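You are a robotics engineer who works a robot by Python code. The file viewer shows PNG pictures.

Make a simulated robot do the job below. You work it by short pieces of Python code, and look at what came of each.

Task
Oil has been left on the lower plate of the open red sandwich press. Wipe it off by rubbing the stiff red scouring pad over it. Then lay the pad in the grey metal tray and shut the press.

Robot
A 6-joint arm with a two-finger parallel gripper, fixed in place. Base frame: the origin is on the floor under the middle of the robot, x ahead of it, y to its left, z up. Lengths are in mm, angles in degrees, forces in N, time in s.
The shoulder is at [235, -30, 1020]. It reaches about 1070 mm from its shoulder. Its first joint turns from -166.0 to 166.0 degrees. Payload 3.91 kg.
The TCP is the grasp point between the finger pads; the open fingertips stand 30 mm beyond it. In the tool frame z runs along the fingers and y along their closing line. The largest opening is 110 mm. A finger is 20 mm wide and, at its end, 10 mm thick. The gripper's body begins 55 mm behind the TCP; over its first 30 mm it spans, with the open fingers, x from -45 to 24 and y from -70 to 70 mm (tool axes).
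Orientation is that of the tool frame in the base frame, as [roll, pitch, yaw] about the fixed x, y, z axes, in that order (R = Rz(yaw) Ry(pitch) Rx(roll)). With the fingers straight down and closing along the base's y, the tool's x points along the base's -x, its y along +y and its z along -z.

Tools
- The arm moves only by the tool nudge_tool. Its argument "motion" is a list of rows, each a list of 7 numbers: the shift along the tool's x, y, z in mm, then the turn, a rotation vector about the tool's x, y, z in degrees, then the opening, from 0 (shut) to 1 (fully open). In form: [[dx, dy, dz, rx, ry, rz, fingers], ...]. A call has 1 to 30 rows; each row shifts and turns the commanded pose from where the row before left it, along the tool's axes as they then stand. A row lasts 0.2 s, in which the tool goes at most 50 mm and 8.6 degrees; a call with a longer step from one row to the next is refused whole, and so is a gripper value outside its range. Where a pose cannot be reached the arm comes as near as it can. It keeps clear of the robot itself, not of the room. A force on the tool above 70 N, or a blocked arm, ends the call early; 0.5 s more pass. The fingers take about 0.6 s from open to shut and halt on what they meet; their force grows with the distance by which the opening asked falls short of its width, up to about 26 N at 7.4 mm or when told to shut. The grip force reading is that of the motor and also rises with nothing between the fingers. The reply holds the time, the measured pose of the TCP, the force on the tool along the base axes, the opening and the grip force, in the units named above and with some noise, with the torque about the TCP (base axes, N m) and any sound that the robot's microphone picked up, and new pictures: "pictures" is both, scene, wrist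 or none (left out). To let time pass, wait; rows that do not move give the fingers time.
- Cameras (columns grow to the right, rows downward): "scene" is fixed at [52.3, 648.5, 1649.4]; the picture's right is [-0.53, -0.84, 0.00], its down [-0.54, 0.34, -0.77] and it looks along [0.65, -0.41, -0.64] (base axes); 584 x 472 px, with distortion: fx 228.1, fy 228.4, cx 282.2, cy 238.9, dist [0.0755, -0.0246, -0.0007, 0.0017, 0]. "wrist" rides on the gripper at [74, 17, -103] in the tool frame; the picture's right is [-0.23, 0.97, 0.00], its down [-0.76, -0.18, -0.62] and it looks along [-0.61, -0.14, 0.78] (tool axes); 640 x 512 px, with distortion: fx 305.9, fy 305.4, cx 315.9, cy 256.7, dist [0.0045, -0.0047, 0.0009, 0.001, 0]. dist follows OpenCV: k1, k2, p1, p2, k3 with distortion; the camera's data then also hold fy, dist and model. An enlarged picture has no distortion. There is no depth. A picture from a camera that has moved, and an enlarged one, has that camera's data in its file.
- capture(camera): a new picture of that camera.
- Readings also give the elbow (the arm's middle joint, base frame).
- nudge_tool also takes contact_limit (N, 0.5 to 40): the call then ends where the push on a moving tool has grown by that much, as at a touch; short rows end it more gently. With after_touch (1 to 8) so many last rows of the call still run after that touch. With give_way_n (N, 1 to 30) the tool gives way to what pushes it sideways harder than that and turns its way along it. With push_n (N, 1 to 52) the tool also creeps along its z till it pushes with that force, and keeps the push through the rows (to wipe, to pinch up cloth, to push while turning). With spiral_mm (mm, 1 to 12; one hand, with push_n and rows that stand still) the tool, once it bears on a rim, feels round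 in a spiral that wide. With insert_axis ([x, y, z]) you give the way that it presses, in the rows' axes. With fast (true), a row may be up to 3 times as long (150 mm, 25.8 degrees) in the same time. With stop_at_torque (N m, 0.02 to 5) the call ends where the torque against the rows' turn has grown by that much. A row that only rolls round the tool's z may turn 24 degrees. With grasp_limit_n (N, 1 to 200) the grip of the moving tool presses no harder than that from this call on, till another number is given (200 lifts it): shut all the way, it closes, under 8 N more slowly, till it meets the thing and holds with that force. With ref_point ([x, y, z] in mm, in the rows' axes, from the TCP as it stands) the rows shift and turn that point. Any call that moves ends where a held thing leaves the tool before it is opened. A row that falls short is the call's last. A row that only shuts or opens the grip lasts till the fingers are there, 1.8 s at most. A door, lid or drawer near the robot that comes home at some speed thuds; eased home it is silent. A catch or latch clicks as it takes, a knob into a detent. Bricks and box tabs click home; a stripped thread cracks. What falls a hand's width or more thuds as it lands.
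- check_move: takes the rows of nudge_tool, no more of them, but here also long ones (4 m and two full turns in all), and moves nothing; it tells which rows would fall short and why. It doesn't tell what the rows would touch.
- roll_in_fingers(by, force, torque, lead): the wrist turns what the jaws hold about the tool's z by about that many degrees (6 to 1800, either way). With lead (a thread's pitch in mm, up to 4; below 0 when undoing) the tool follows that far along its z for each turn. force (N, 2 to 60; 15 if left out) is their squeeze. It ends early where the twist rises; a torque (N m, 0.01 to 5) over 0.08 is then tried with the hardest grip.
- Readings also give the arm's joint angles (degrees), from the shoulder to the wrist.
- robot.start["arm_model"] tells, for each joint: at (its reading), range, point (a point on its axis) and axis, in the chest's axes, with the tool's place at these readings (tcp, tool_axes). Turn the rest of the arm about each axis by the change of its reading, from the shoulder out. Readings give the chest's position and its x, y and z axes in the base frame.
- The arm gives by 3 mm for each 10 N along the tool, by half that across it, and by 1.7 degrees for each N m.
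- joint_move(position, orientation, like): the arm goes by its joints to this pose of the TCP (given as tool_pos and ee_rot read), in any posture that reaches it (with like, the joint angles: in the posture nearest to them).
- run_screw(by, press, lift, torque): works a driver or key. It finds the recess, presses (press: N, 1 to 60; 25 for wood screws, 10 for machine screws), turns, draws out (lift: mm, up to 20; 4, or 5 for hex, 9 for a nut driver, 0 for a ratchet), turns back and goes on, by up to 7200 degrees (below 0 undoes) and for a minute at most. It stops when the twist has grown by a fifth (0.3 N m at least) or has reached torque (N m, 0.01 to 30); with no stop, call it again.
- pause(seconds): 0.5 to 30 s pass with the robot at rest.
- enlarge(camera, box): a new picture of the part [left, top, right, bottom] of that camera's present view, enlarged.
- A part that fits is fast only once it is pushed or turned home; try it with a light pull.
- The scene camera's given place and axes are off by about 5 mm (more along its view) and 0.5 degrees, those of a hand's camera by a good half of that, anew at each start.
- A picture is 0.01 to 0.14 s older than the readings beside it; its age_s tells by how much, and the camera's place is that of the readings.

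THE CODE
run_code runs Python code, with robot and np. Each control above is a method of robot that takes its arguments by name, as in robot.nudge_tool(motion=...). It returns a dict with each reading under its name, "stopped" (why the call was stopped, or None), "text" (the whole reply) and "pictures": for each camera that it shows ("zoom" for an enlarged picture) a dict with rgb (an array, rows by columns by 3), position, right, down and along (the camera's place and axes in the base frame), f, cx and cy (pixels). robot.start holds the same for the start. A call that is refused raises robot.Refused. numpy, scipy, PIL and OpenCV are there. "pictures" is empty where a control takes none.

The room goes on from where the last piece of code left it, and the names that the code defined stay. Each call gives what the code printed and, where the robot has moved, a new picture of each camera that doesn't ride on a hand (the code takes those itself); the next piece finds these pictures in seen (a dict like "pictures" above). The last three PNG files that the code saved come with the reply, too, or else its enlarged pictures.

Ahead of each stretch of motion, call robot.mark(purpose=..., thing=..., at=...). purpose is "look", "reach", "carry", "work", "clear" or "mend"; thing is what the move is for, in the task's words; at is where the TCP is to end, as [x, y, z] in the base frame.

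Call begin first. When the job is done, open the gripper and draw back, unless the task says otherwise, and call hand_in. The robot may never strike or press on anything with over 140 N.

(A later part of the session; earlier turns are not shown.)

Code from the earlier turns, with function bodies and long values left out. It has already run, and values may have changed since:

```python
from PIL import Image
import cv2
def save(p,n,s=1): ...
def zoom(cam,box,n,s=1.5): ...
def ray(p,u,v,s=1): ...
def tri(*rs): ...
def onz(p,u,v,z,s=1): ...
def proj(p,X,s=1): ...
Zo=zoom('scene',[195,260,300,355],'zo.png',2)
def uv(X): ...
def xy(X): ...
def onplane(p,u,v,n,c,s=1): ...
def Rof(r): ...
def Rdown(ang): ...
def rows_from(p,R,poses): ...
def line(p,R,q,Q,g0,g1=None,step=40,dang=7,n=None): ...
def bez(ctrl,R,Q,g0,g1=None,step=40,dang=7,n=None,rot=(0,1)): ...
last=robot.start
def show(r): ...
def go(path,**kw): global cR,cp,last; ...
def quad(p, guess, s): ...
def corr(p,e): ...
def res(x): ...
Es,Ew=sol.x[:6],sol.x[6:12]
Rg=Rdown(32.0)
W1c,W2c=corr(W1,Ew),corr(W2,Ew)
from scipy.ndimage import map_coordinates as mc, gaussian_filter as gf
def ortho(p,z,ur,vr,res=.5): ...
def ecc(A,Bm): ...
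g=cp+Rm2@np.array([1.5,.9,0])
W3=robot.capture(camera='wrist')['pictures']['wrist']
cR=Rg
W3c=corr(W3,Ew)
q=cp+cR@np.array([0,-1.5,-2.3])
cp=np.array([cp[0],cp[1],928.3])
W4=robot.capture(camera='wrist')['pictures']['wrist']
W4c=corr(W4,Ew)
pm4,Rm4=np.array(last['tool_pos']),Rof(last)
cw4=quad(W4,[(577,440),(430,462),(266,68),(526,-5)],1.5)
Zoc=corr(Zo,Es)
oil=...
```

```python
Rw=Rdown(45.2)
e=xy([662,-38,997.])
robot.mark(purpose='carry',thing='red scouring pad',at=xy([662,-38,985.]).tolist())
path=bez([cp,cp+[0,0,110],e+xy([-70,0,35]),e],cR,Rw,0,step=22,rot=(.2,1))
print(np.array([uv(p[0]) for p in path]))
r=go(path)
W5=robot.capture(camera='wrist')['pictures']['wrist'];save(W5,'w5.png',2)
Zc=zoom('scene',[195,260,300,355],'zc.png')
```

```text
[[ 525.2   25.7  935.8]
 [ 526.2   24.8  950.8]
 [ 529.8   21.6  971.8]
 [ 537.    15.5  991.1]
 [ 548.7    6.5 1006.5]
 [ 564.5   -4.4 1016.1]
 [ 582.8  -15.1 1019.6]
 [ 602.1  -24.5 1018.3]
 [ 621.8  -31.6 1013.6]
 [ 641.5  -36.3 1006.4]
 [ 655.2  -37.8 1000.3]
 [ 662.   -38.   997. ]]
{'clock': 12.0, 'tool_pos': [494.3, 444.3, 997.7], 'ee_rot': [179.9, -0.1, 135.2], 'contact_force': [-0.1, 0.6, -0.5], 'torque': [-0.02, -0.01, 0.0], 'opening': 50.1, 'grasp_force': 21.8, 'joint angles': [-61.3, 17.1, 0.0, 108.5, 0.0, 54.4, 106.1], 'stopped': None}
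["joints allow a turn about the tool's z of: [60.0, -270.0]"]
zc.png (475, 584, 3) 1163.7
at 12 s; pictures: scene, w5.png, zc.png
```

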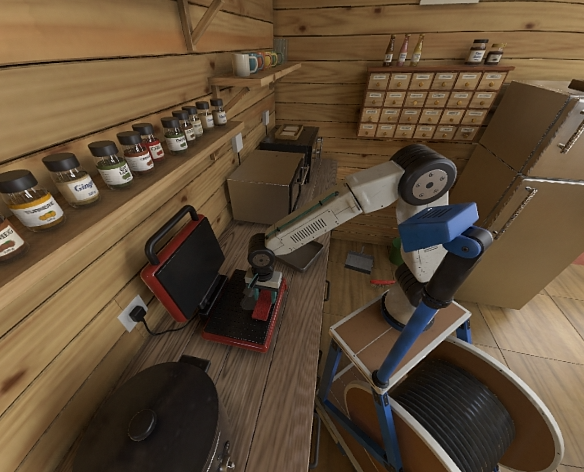

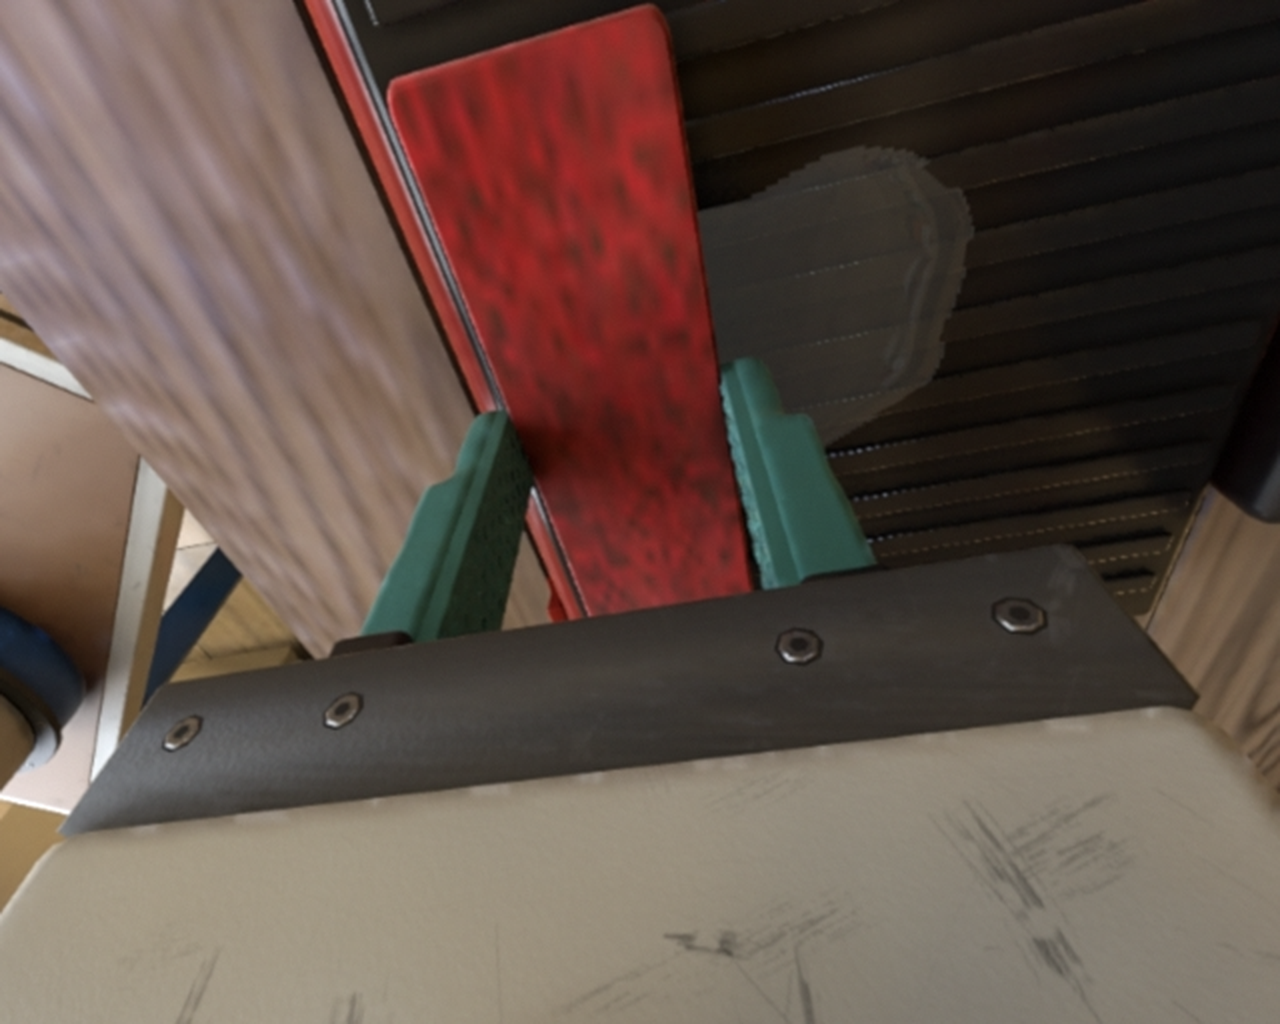

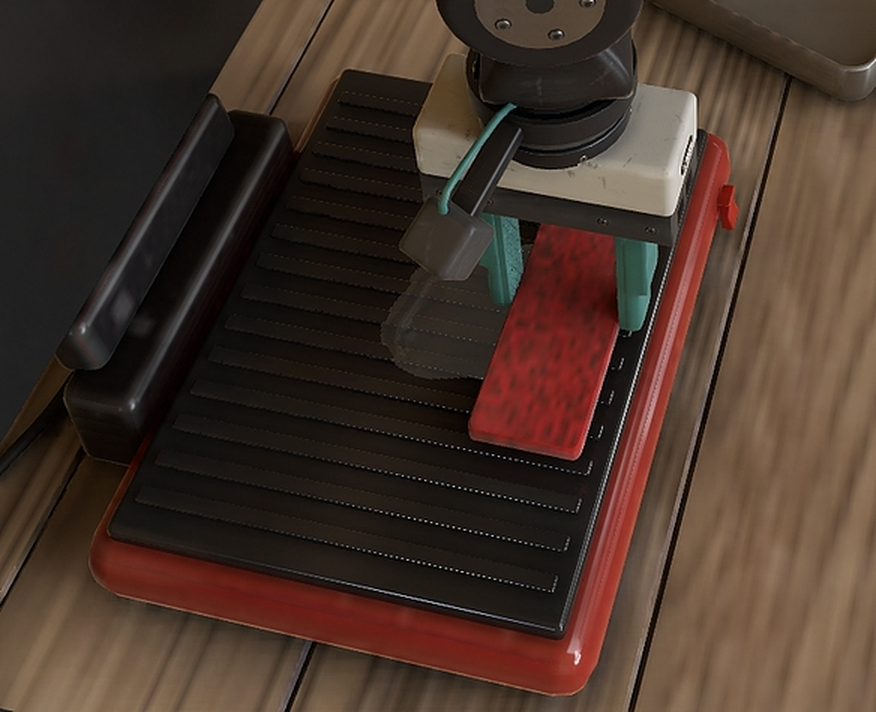

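```python
robot.mark(purpose='work',thing='oil on the lower plate of the sandwich press',at=xy([662,-38,984.]).tolist())
r=go(line(cp,cR,cp-[0,0,20],cR,0,n=8),contact_limit=4)
W6=robot.capture(camera='wrist')['pictures']['wrist'];save(W6,'w6.png',1.5)
```

```text
{'clock': 13.6, 'tool_pos': [493.9, 443.6, 985.9], 'ee_rot': [180.0, -0.2, 135.1], 'contact_force': [-0.6, -0.8, 1.2], 'torque': [0.03, 0.03, 0.0], 'opening': 50.5, 'grasp_force': 21.9, 'joint angles': [-61.3, 17.8, 0.0, 109.2, 0.2, 53.0, 106.0], 'stopped': "stopped in row 5: the force on the tool changed by as much as was asked; the commanded pose now lies on the row's line, as far along as the tool got"}
["joints allow a turn about the tool's z of: [60.0, -270.0]", "stopped in row 5: the force on the tool changed by as much as was asked; the commanded pose now lies on the row's line, as far along as the tool got"]
at 14 s; pictures: scene, w6.png
```

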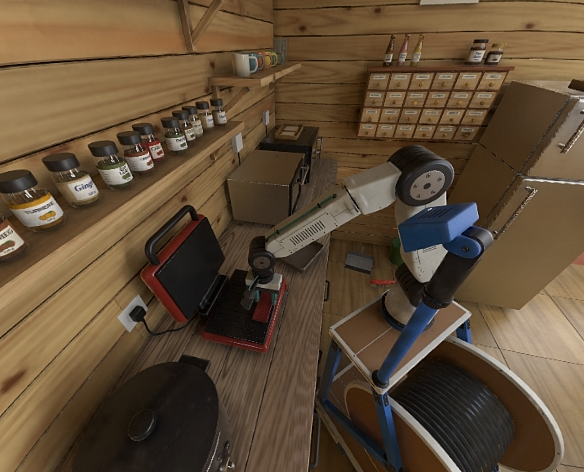

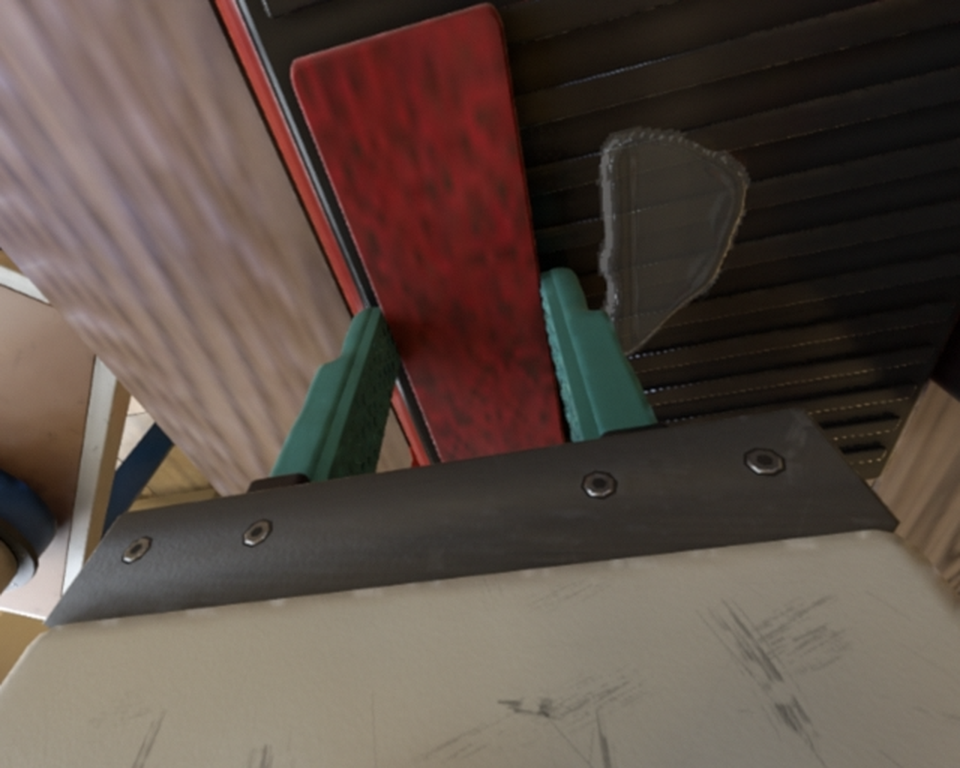

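```python
cR=Rw
def stroke(a,b,n):
    return [(a+(b-a)*(1-np.cos(np.pi*t))/2,Rw,0) for t in np.arange(1,n+1)/n]
z=cp[2];pts=[cp]+[xy([u,-38,z]) for u in (762,655,762,655)]
path=sum([stroke(a_,b_,7) for a_,b_ in zip(pts,pts[1:])],[])
robot.mark(purpose='work',thing='oil on the lower plate of the sandwich press',at=pts[-1].tolist())
r=go(path,push_n=7)
W7=robot.capture(camera='wrist')['pictures']['wrist'];save(W7,'w7.png',2)
Zc=zoom('scene',[195,260,300,355],'zc.png',2)
```

```text
{'clock': 19.6, 'tool_pos': [487.3, 439.4, 983.4], 'ee_rot': [179.8, 0.0, 135.0], 'contact_force': [3.6, 2.0, 5.6], 'torque': [0.03, -0.12, 0.08], 'opening': 49.1, 'grasp_force': 25.8, 'joint angles': [-61.6, 17.2, 0.0, 110.5, -0.1, 52.1, 106.5], 'stopped': None}
["joints allow a turn about the tool's z of: [60.0, -270.0]"]
zc.png (475, 584, 3) 1163.7
at 20 s; pictures: scene, w7.png, zc.png
```

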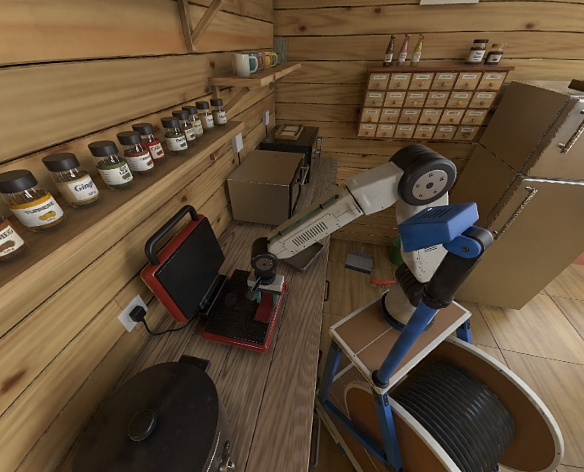

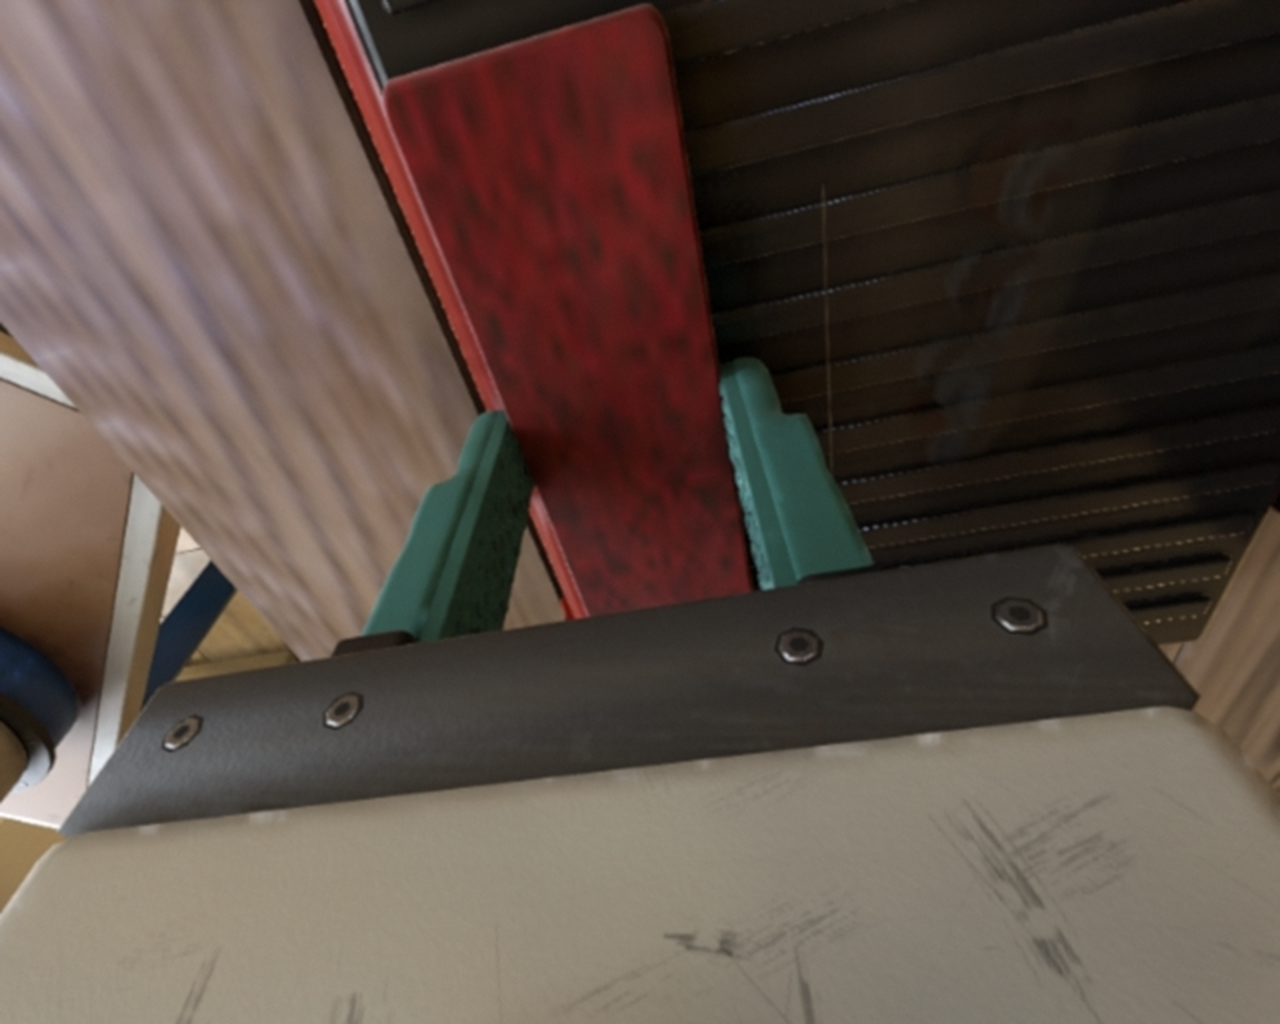

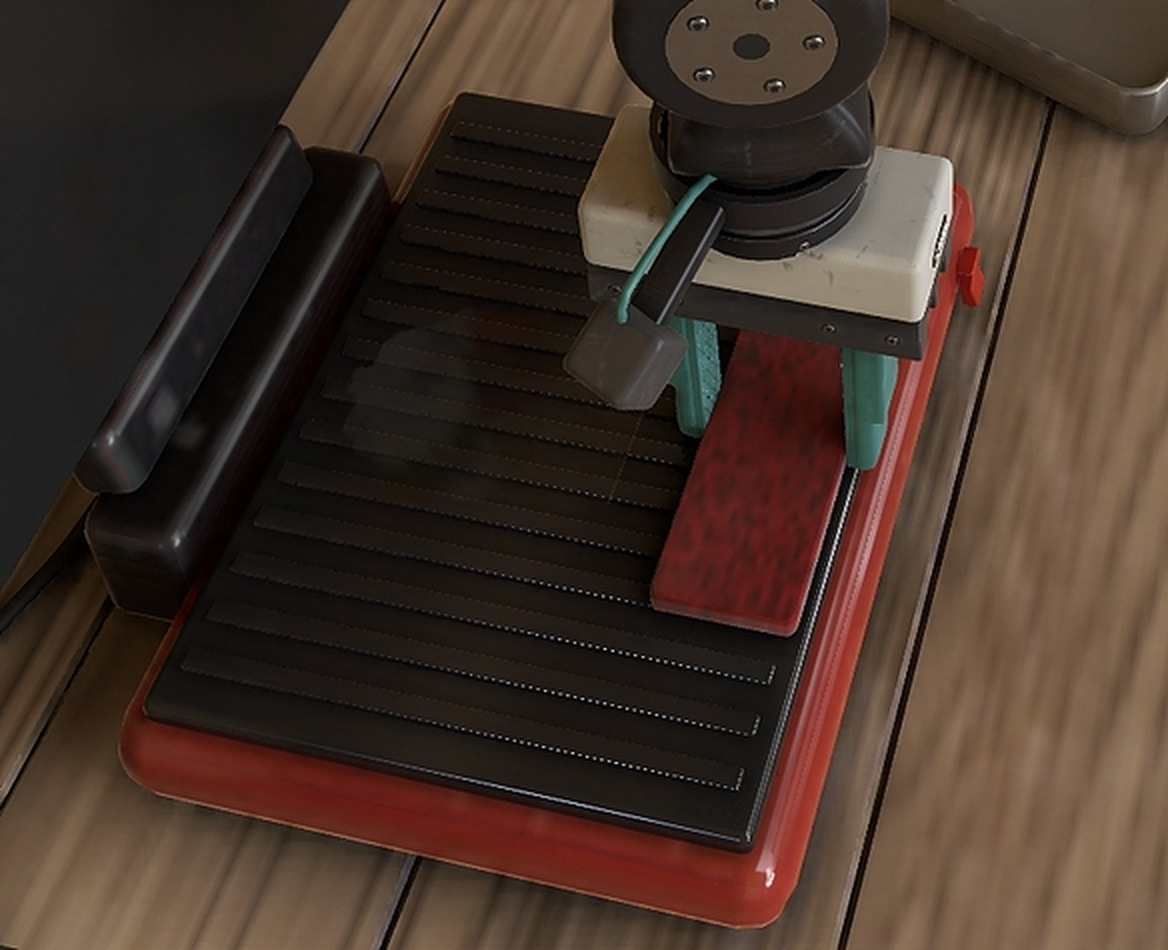

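```python
def diffmap(n=4):
    ims=[robot.enlarge(camera='scene',box=[195,260,300,355])['pictures']['zoom'] for _ in range(n)]
    p=dict(corr(ims[0],Es));p['rgb']=np.mean([i['rgb'] for i in ims],0).astype(np.float32)
    b=dict(Zoc);b['rgb']=Zo['rgb'].astype(np.float32)
    A=ortho(p,950,(600,870),(-190,130),.4);B0=ortho(b,950,(600,870),(-190,130),.4)
    d=gf((A-B0).mean(2),2);d-=np.median(d[600:720,150:550])
    out=np.hstack([np.clip(A*3,0,255),np.repeat(np.clip(128+d*12,0,255)[...,None],3,2)]).astype(np.uint8).copy()
    for u in range(600,870,50):
        for o in (0,A.shape[1]): cv2.putText(out,'|%d'%u,(o+int((u-600)/.4),14),0,.45,(255,255,0))
    for v in range(-150,130,50): cv2.putText(out,'_%d'%v,(0,int((v+190)/.4)),0,.45,(255,255,0))
    Image.fromarray(out).save('diff.png');return d
d1=diffmap()
p=robot.enlarge(camera='wrist',box=[340,0,640,300])['pictures']['zoom'];Image.fromarray(np.clip(p['rgb']*3.,0,255).astype(np.uint8)).resize((1280,1024),Image.LANCZOS).save('wz.png')
W5c=corr(W5,Ew)
print('hinge block',[uv(onz(W5c,1213,478,z,2)) for z in (940,950,960)],[uv(onz(Zoc,*q,z,2)) for q in [(195,585),(178,542)] for z in (940,960)])
```

```text
hinge block [array([ 835.3, -111.7,  940. ]), array([ 825.8, -102.3,  950. ]), array([816.2, -93. , 960. ])] [array([836.5,  59.7, 940. ]), array([827. ,  69.9, 960. ]), array([849.7,  45.8, 940. ]), array([839.8,  56.5, 960. ])]
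at 20 s; pictures: diff.png, wz.png
```

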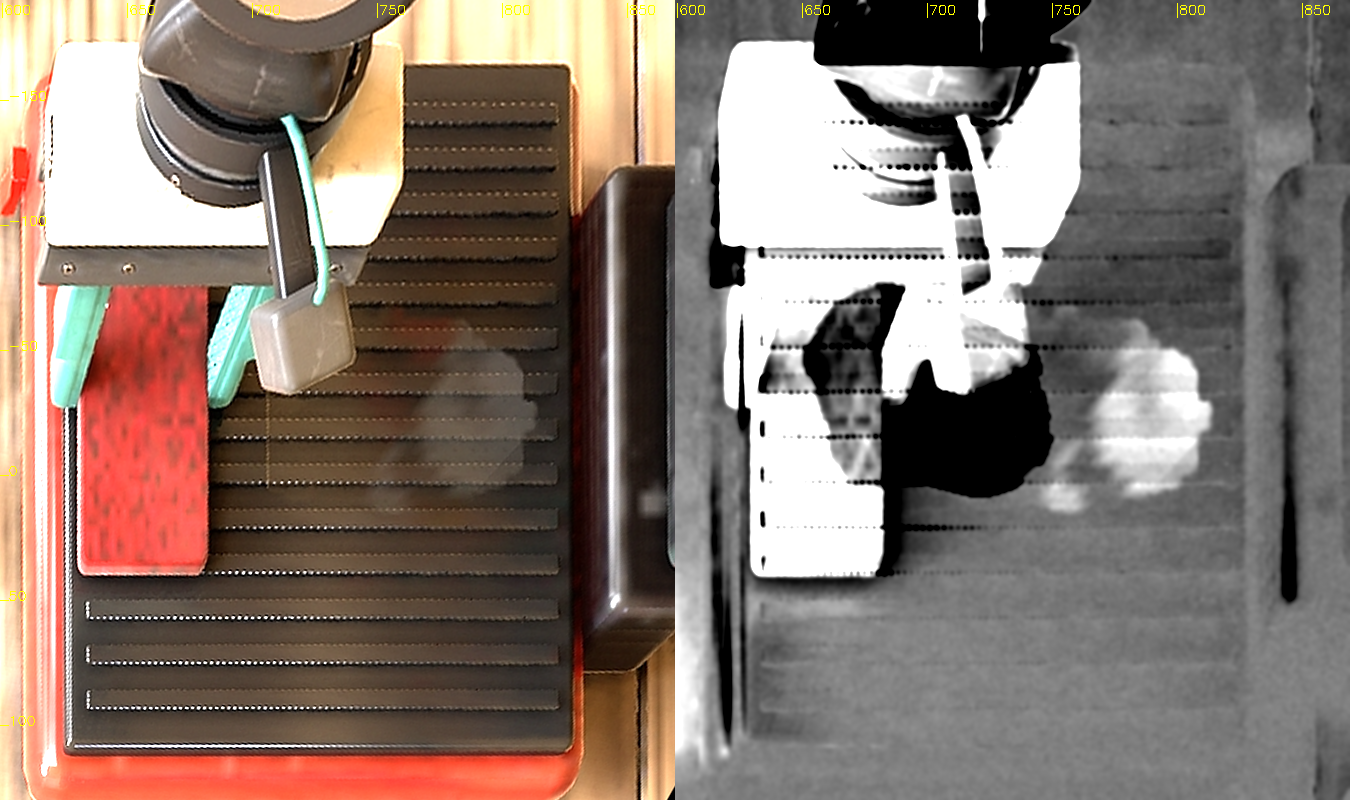

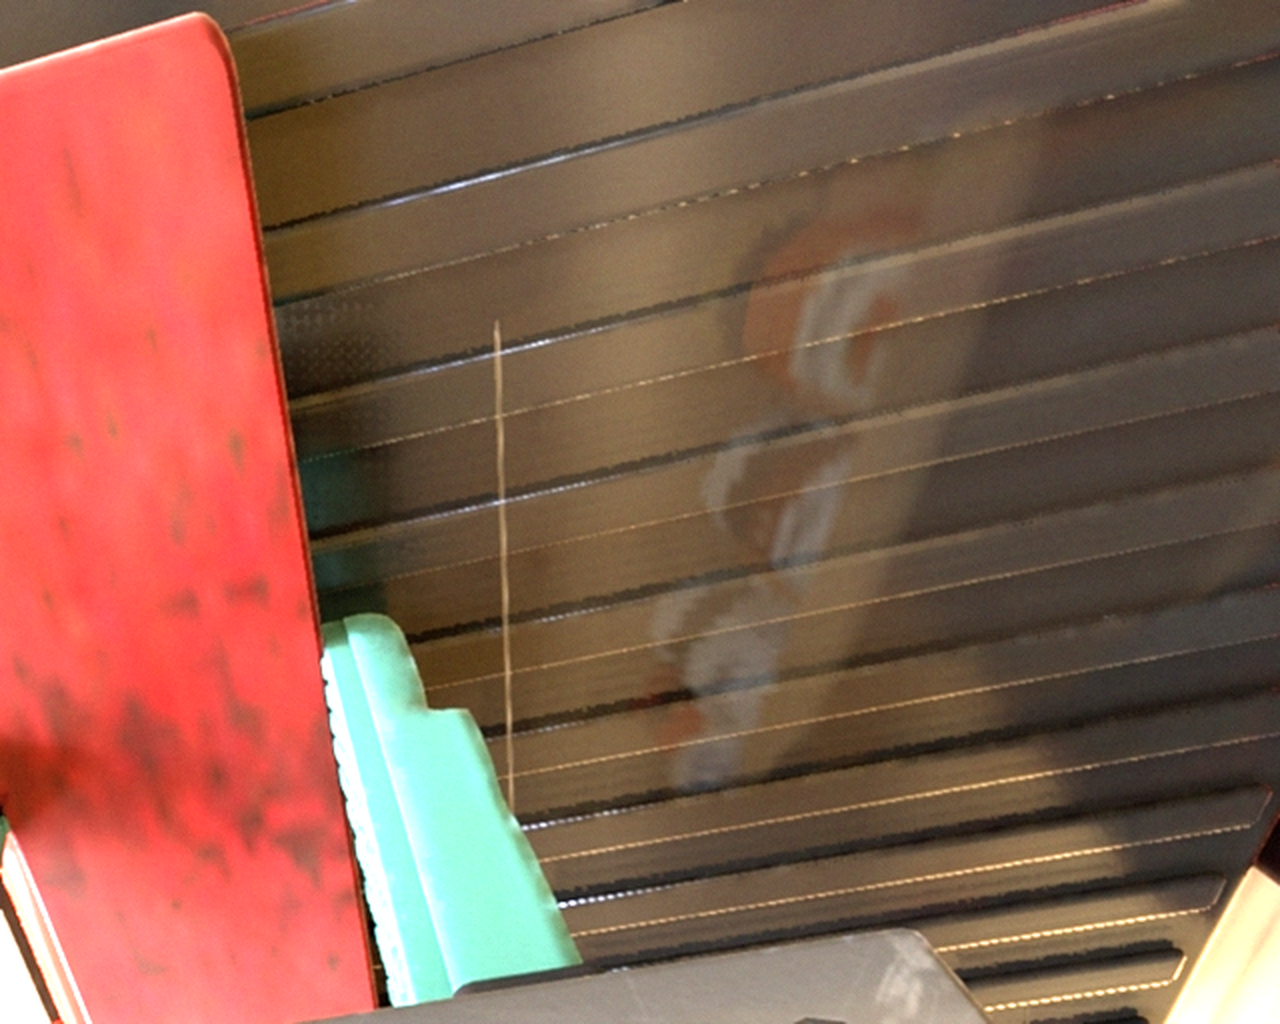

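```python
z=cp[2];pts=[cp]+[xy([u,v,z]) for u,v in ((778,-30),(660,-30),(778,-30),(655,-30))]
path=sum([stroke(a_,b_,7) for a_,b_ in zip(pts,pts[1:])],[])
robot.mark(purpose='work',thing='oil on the lower plate of the sandwich press',at=pts[-1].tolist())
r=go(path,push_n=10)
W8=robot.capture(camera='wrist')['pictures']['wrist'];save(W8,'w8.png',1.5)
d2=diffmap()
p=robot.enlarge(camera='wrist',box=[340,0,640,300])['pictures']['zoom'];Image.fromarray(np.clip(p['rgb']*3.,0,255).astype(np.uint8)).resize((1280,1024),Image.LANCZOS).save('wz.png')
```

```text
{'clock': 20.8, 'tool_pos': [502.6, 455.7, 983.2], 'ee_rot': [-180.0, -0.1, 135.1], 'contact_force': [-1.0, -0.4, 1.8], 'torque': [0.03, -0.01, -0.01], 'opening': 48.7, 'grasp_force': 24.4, 'joint angles': [-61.1, 19.7, 0.0, 106.8, 0.0, 53.6, 105.9], 'stopped': 'stopped in row 4: the force on the tool passed its limit at 107 N (the readings are from after the stop); the commanded pose is now the measured one'}
["joints allow a turn about the tool's z of: [60.0, -270.0]", 'stops so far: 1, the hardest at 107 N', 'stopped in row 4: the force on the tool passed its limit at 107 N (the readings are from after the stop); the commanded pose is now the measured one']
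at 21 s; hardest force stop 107 N; pictures: scene, w8.png, diff.png, wz.png
```

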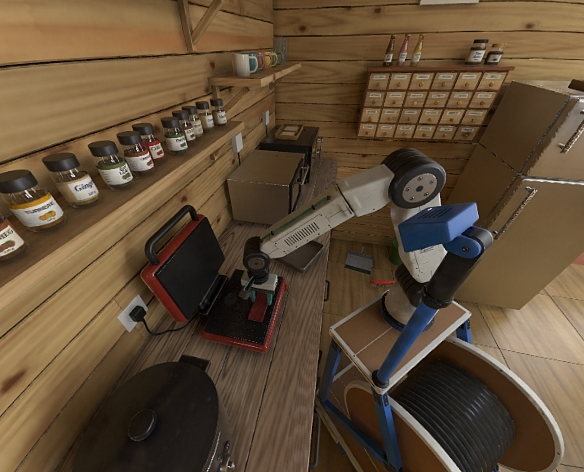

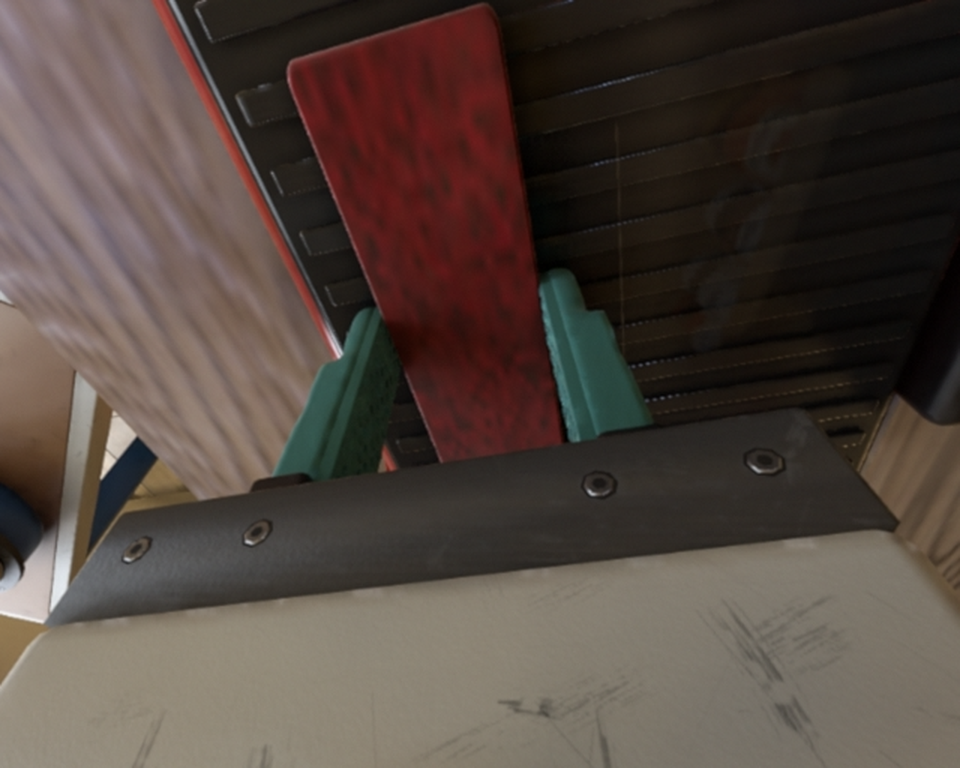

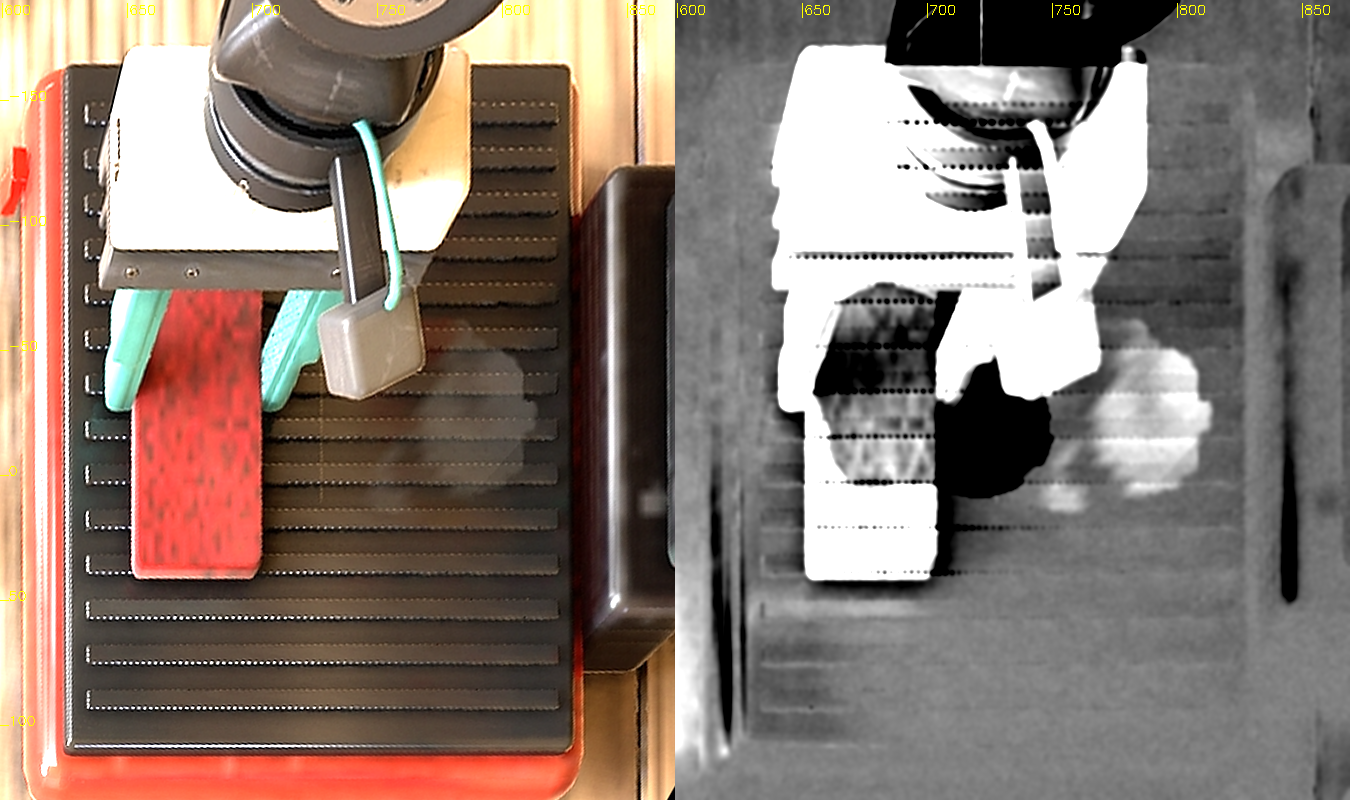

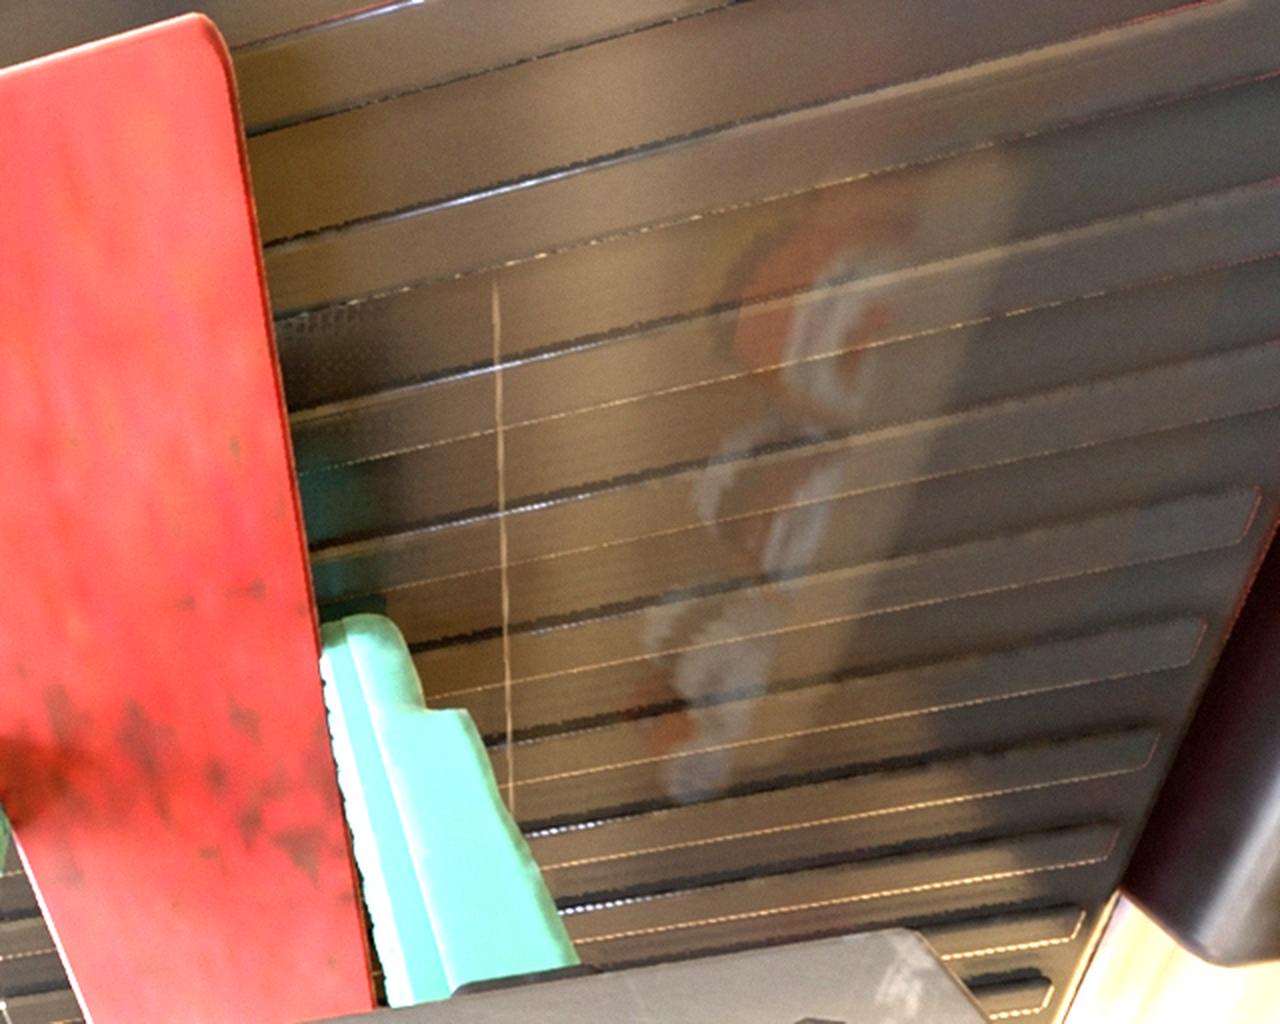

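```python
print(uv(cp))
e=xy([700,-30,990.])
robot.mark(purpose='mend',thing='red scouring pad',at=xy([700,-30,985.]).tolist())
a_=cp+[0,0,8]
path=line(cp,cR,a_,Rw,0,n=2)+line(a_,Rw,e,Rw,0,n=5)+line(e,Rw,e-[0,0,5],Rw,0,n=2)
r=go(path,contact_limit=10)
```

```text
[677.5 -35.5 983.2]
{'clock': 22.9, 'tool_pos': [514.9, 476.1, 985.1], 'ee_rot': [-180.0, 0.0, 135.1], 'contact_force': [0.2, 0.1, -0.3], 'torque': [0.0, -0.01, 0.0], 'opening': 49.0, 'grasp_force': 24.8, 'joint angles': [-61.0, 22.4, 0.0, 102.5, -0.1, 55.2, 105.8], 'stopped': None}
["joints allow a turn about the tool's z of: [60.0, -270.0]", 'stops so far: 1, the hardest at 107 N']
at 23 s; pictures: scene
```

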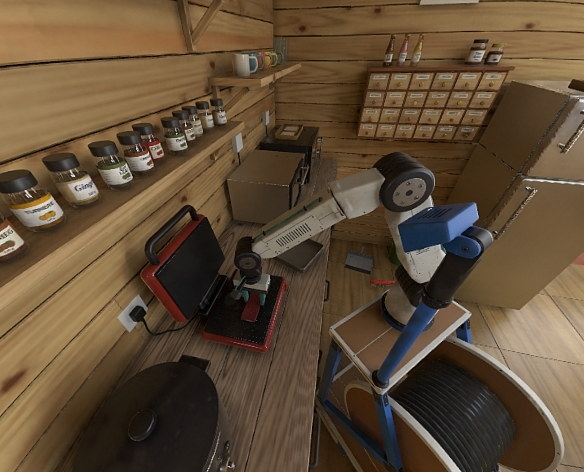

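```python
z=cp[2];pts=[cp]+[xy([u,v,z]) for u,v in ((768,-30),(692,-30))]
path=sum([line(a_,Rw,b_,Rw,0,n=8) for a_,b_ in zip(pts,pts[1:])],[])
robot.mark(purpose='work',thing='oil on the lower plate of the sandwich press',at=pts[-1].tolist())
try: r=go(path,push_n=7,contact_limit=25)
except robot.Refused as ex: print('refused',ex)
W8=robot.capture(camera='wrist')['pictures']['wrist'];save(W8,'w8.png',1.5)
d3=diffmap()
p=robot.enlarge(camera='wrist',box=[340,0,640,300])['pictures']['zoom'];Image.fromarray(np.clip(p['rgb']*3.,0,255).astype(np.uint8)).resize((1280,1024),Image.LANCZOS).save('wz.png')
for d in (d1,d2,d3): print(d[395:465,475:510].mean()-d[520:600,475:510].mean())
```

```text
{'clock': 28.2, 'tool_pos': [531.6, 492.0, 982.7], 'ee_rot': [-179.9, 0.0, 135.1], 'contact_force': [-1.4, -2.3, 3.3], 'torque': [0.03, 0.01, 0.04], 'opening': 48.7, 'grasp_force': 24.1, 'joint angles': [-60.4, 25.2, 0.0, 98.4, 0.0, 56.7, 105.1], 'stopped': "stopped in row 14: the force on the tool changed by as much as was asked; the commanded pose now lies on the row's line, as far along as the tool got"}
["joints allow a turn about the tool's z of: [60.0, -270.0]", 'stops so far: 1, the hardest at 107 N', "stopped in row 14: the force on the tool changed by as much as was asked; the commanded pose now lies on the row's line, as far along as the tool got"]
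9.891158
8.787664
18.140936
at 28 s; pictures: scene, w8.png, diff.png, wz.png
```

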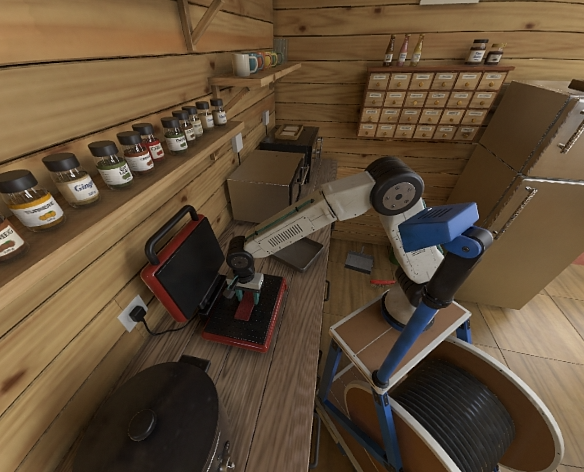

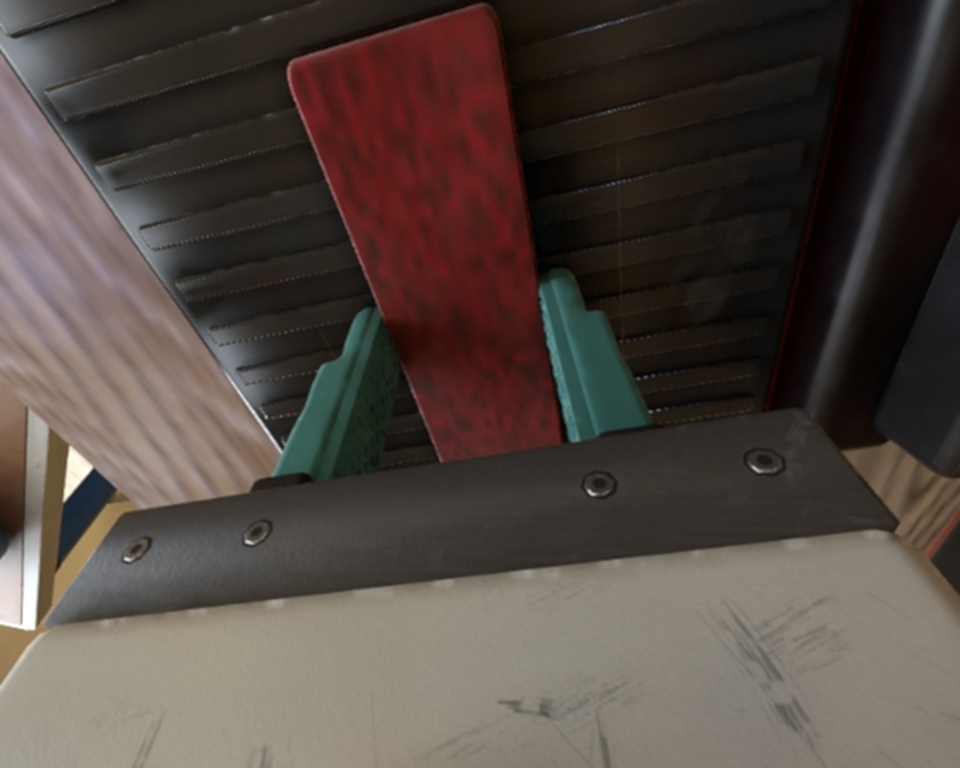

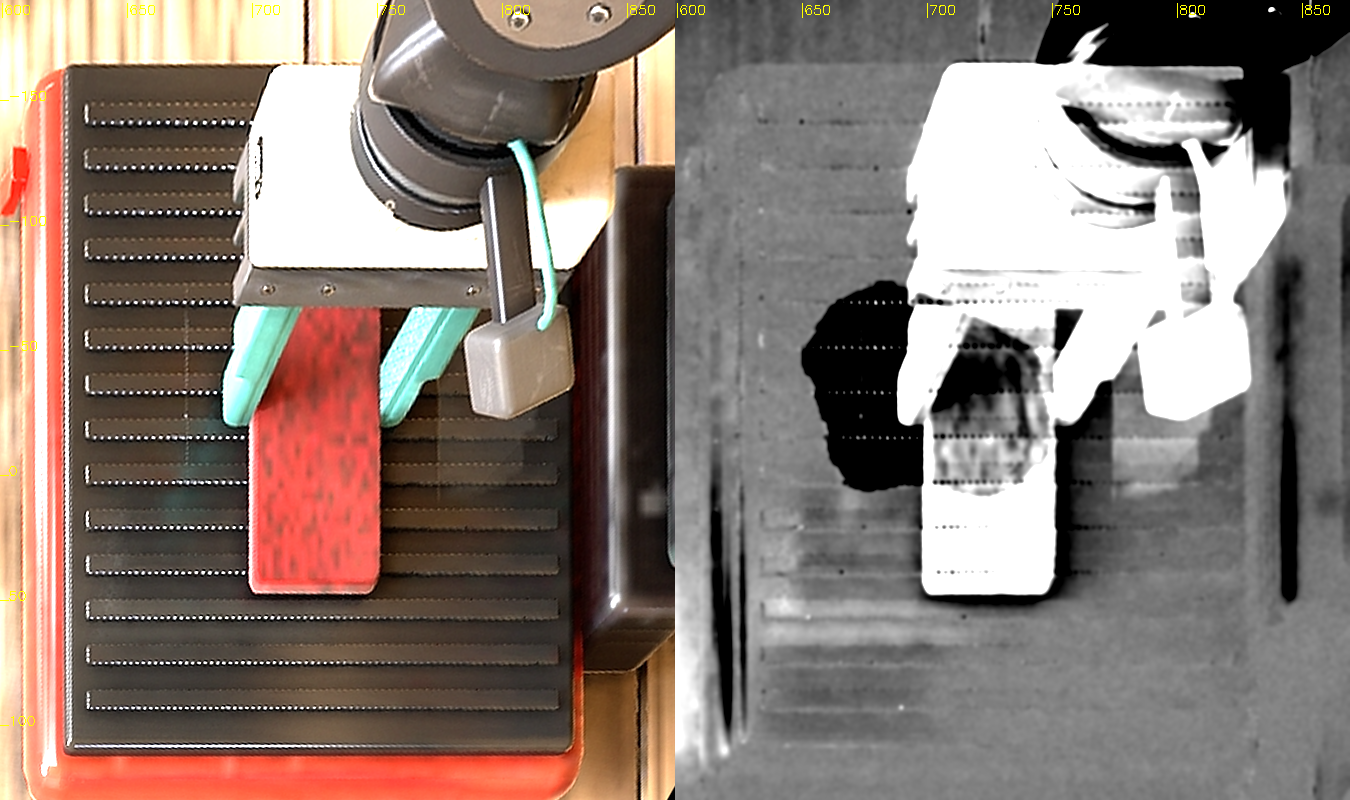

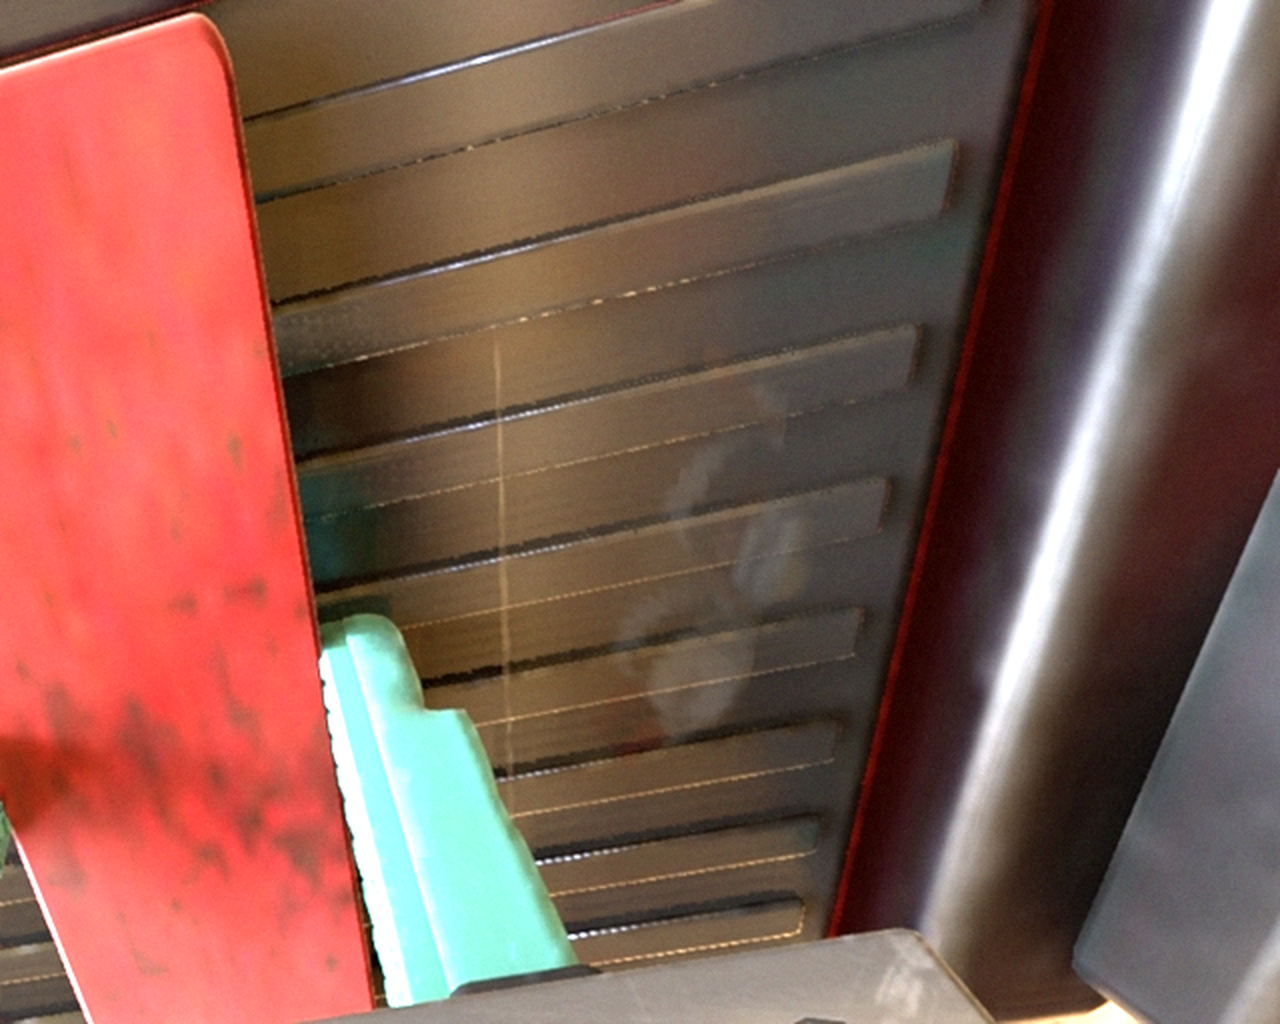

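```python
Za8=zoom('wrist',[220,140,420,280],'za.png',2);Zc8=zoom('scene',[222,280,272,325],'zc.png',2)
for nm,Wp in (('W5',W5),('W6',W6),('W7',W7),('W8',W8)):
    c_=quad(Wp,[(562,440),(440,460),(287,62),(496,-2)],1.5)
    t=dict(W4c);print(nm,c_.ravel().round(1),((np.array([onz(t,*q,903) for q in c_])-pm4)@Rm4)[:,:2].ravel())
# rib height from wrist views
W8c=corr(W8,Ew)
for z in (946,949,952,955): print(z,[uv(onz(W8c,*q,z,1.5))[:2] for q in [(56,105),(105,177),(147,238),(183,288),(820,77),(804,156)]])
print([ (d[440:470,445:510].mean()-d[520:600,445:510].mean()) for d in (d1,d2,d3)])
```

```text
za.png (512, 640, 3) 978.9
zc.png (475, 584, 3) 2440.1
W5 [374.  296.1 295.8 308.3 189.4  42.  334.5  -0.7] [-59.3  25.3 -59.4 -22.5  78.3 -22.6  78.1  27.9]
W6 [375.1 295.5 294.6 308.3 190.4  42.4 334.6  -0.3] [-58.9  26.  -59.3 -23.3  78.1 -22.3  78.   27.9]
W7 [374.1 295.7 292.  308.7 183.3  44.8 333.5  -0.5] [-59.   25.4 -59.3 -24.9  78.  -25.   78.1  27.6]
W8 [373.4 295.9 293.9 308.3 187.4  39.4 332.2  -4.5] [-59.   25.  -59.2 -23.6  79.1 -22.9  79.1  27.4]
946 [array([634. ,  51.4]), array([634. ,  33.1]), array([634.1,  14.9]), array([634.7,  -2.7]), array([826.1,  13.6]), array([826.,  -5.])]
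949 [array([636.4,  51.3]), array([636.4,  33.4]), array([636.5,  15.5]), array([637.1,  -1.7]), array([824.3,  14.3]), array([824.3,  -3.9])]
952 [array([638.8,  51.1]), array([638.8,  33.6]), array([638.9,  16.1]), array([639.5,  -0.7]), array([822.6,  14.9]), array([822.5,  -2.9])]
955 [array([641.2,  50.9]), array([641.2,  33.8]), array([641.3,  16.7]), array([641.9,   0.4]), array([820.8,  15.6]), array([820.8,  -1.8])]
[np.float32(9.931364), np.float32(8.962077), np.float32(4.618943)]
at 28 s; pictures: za.png, zc.png
```

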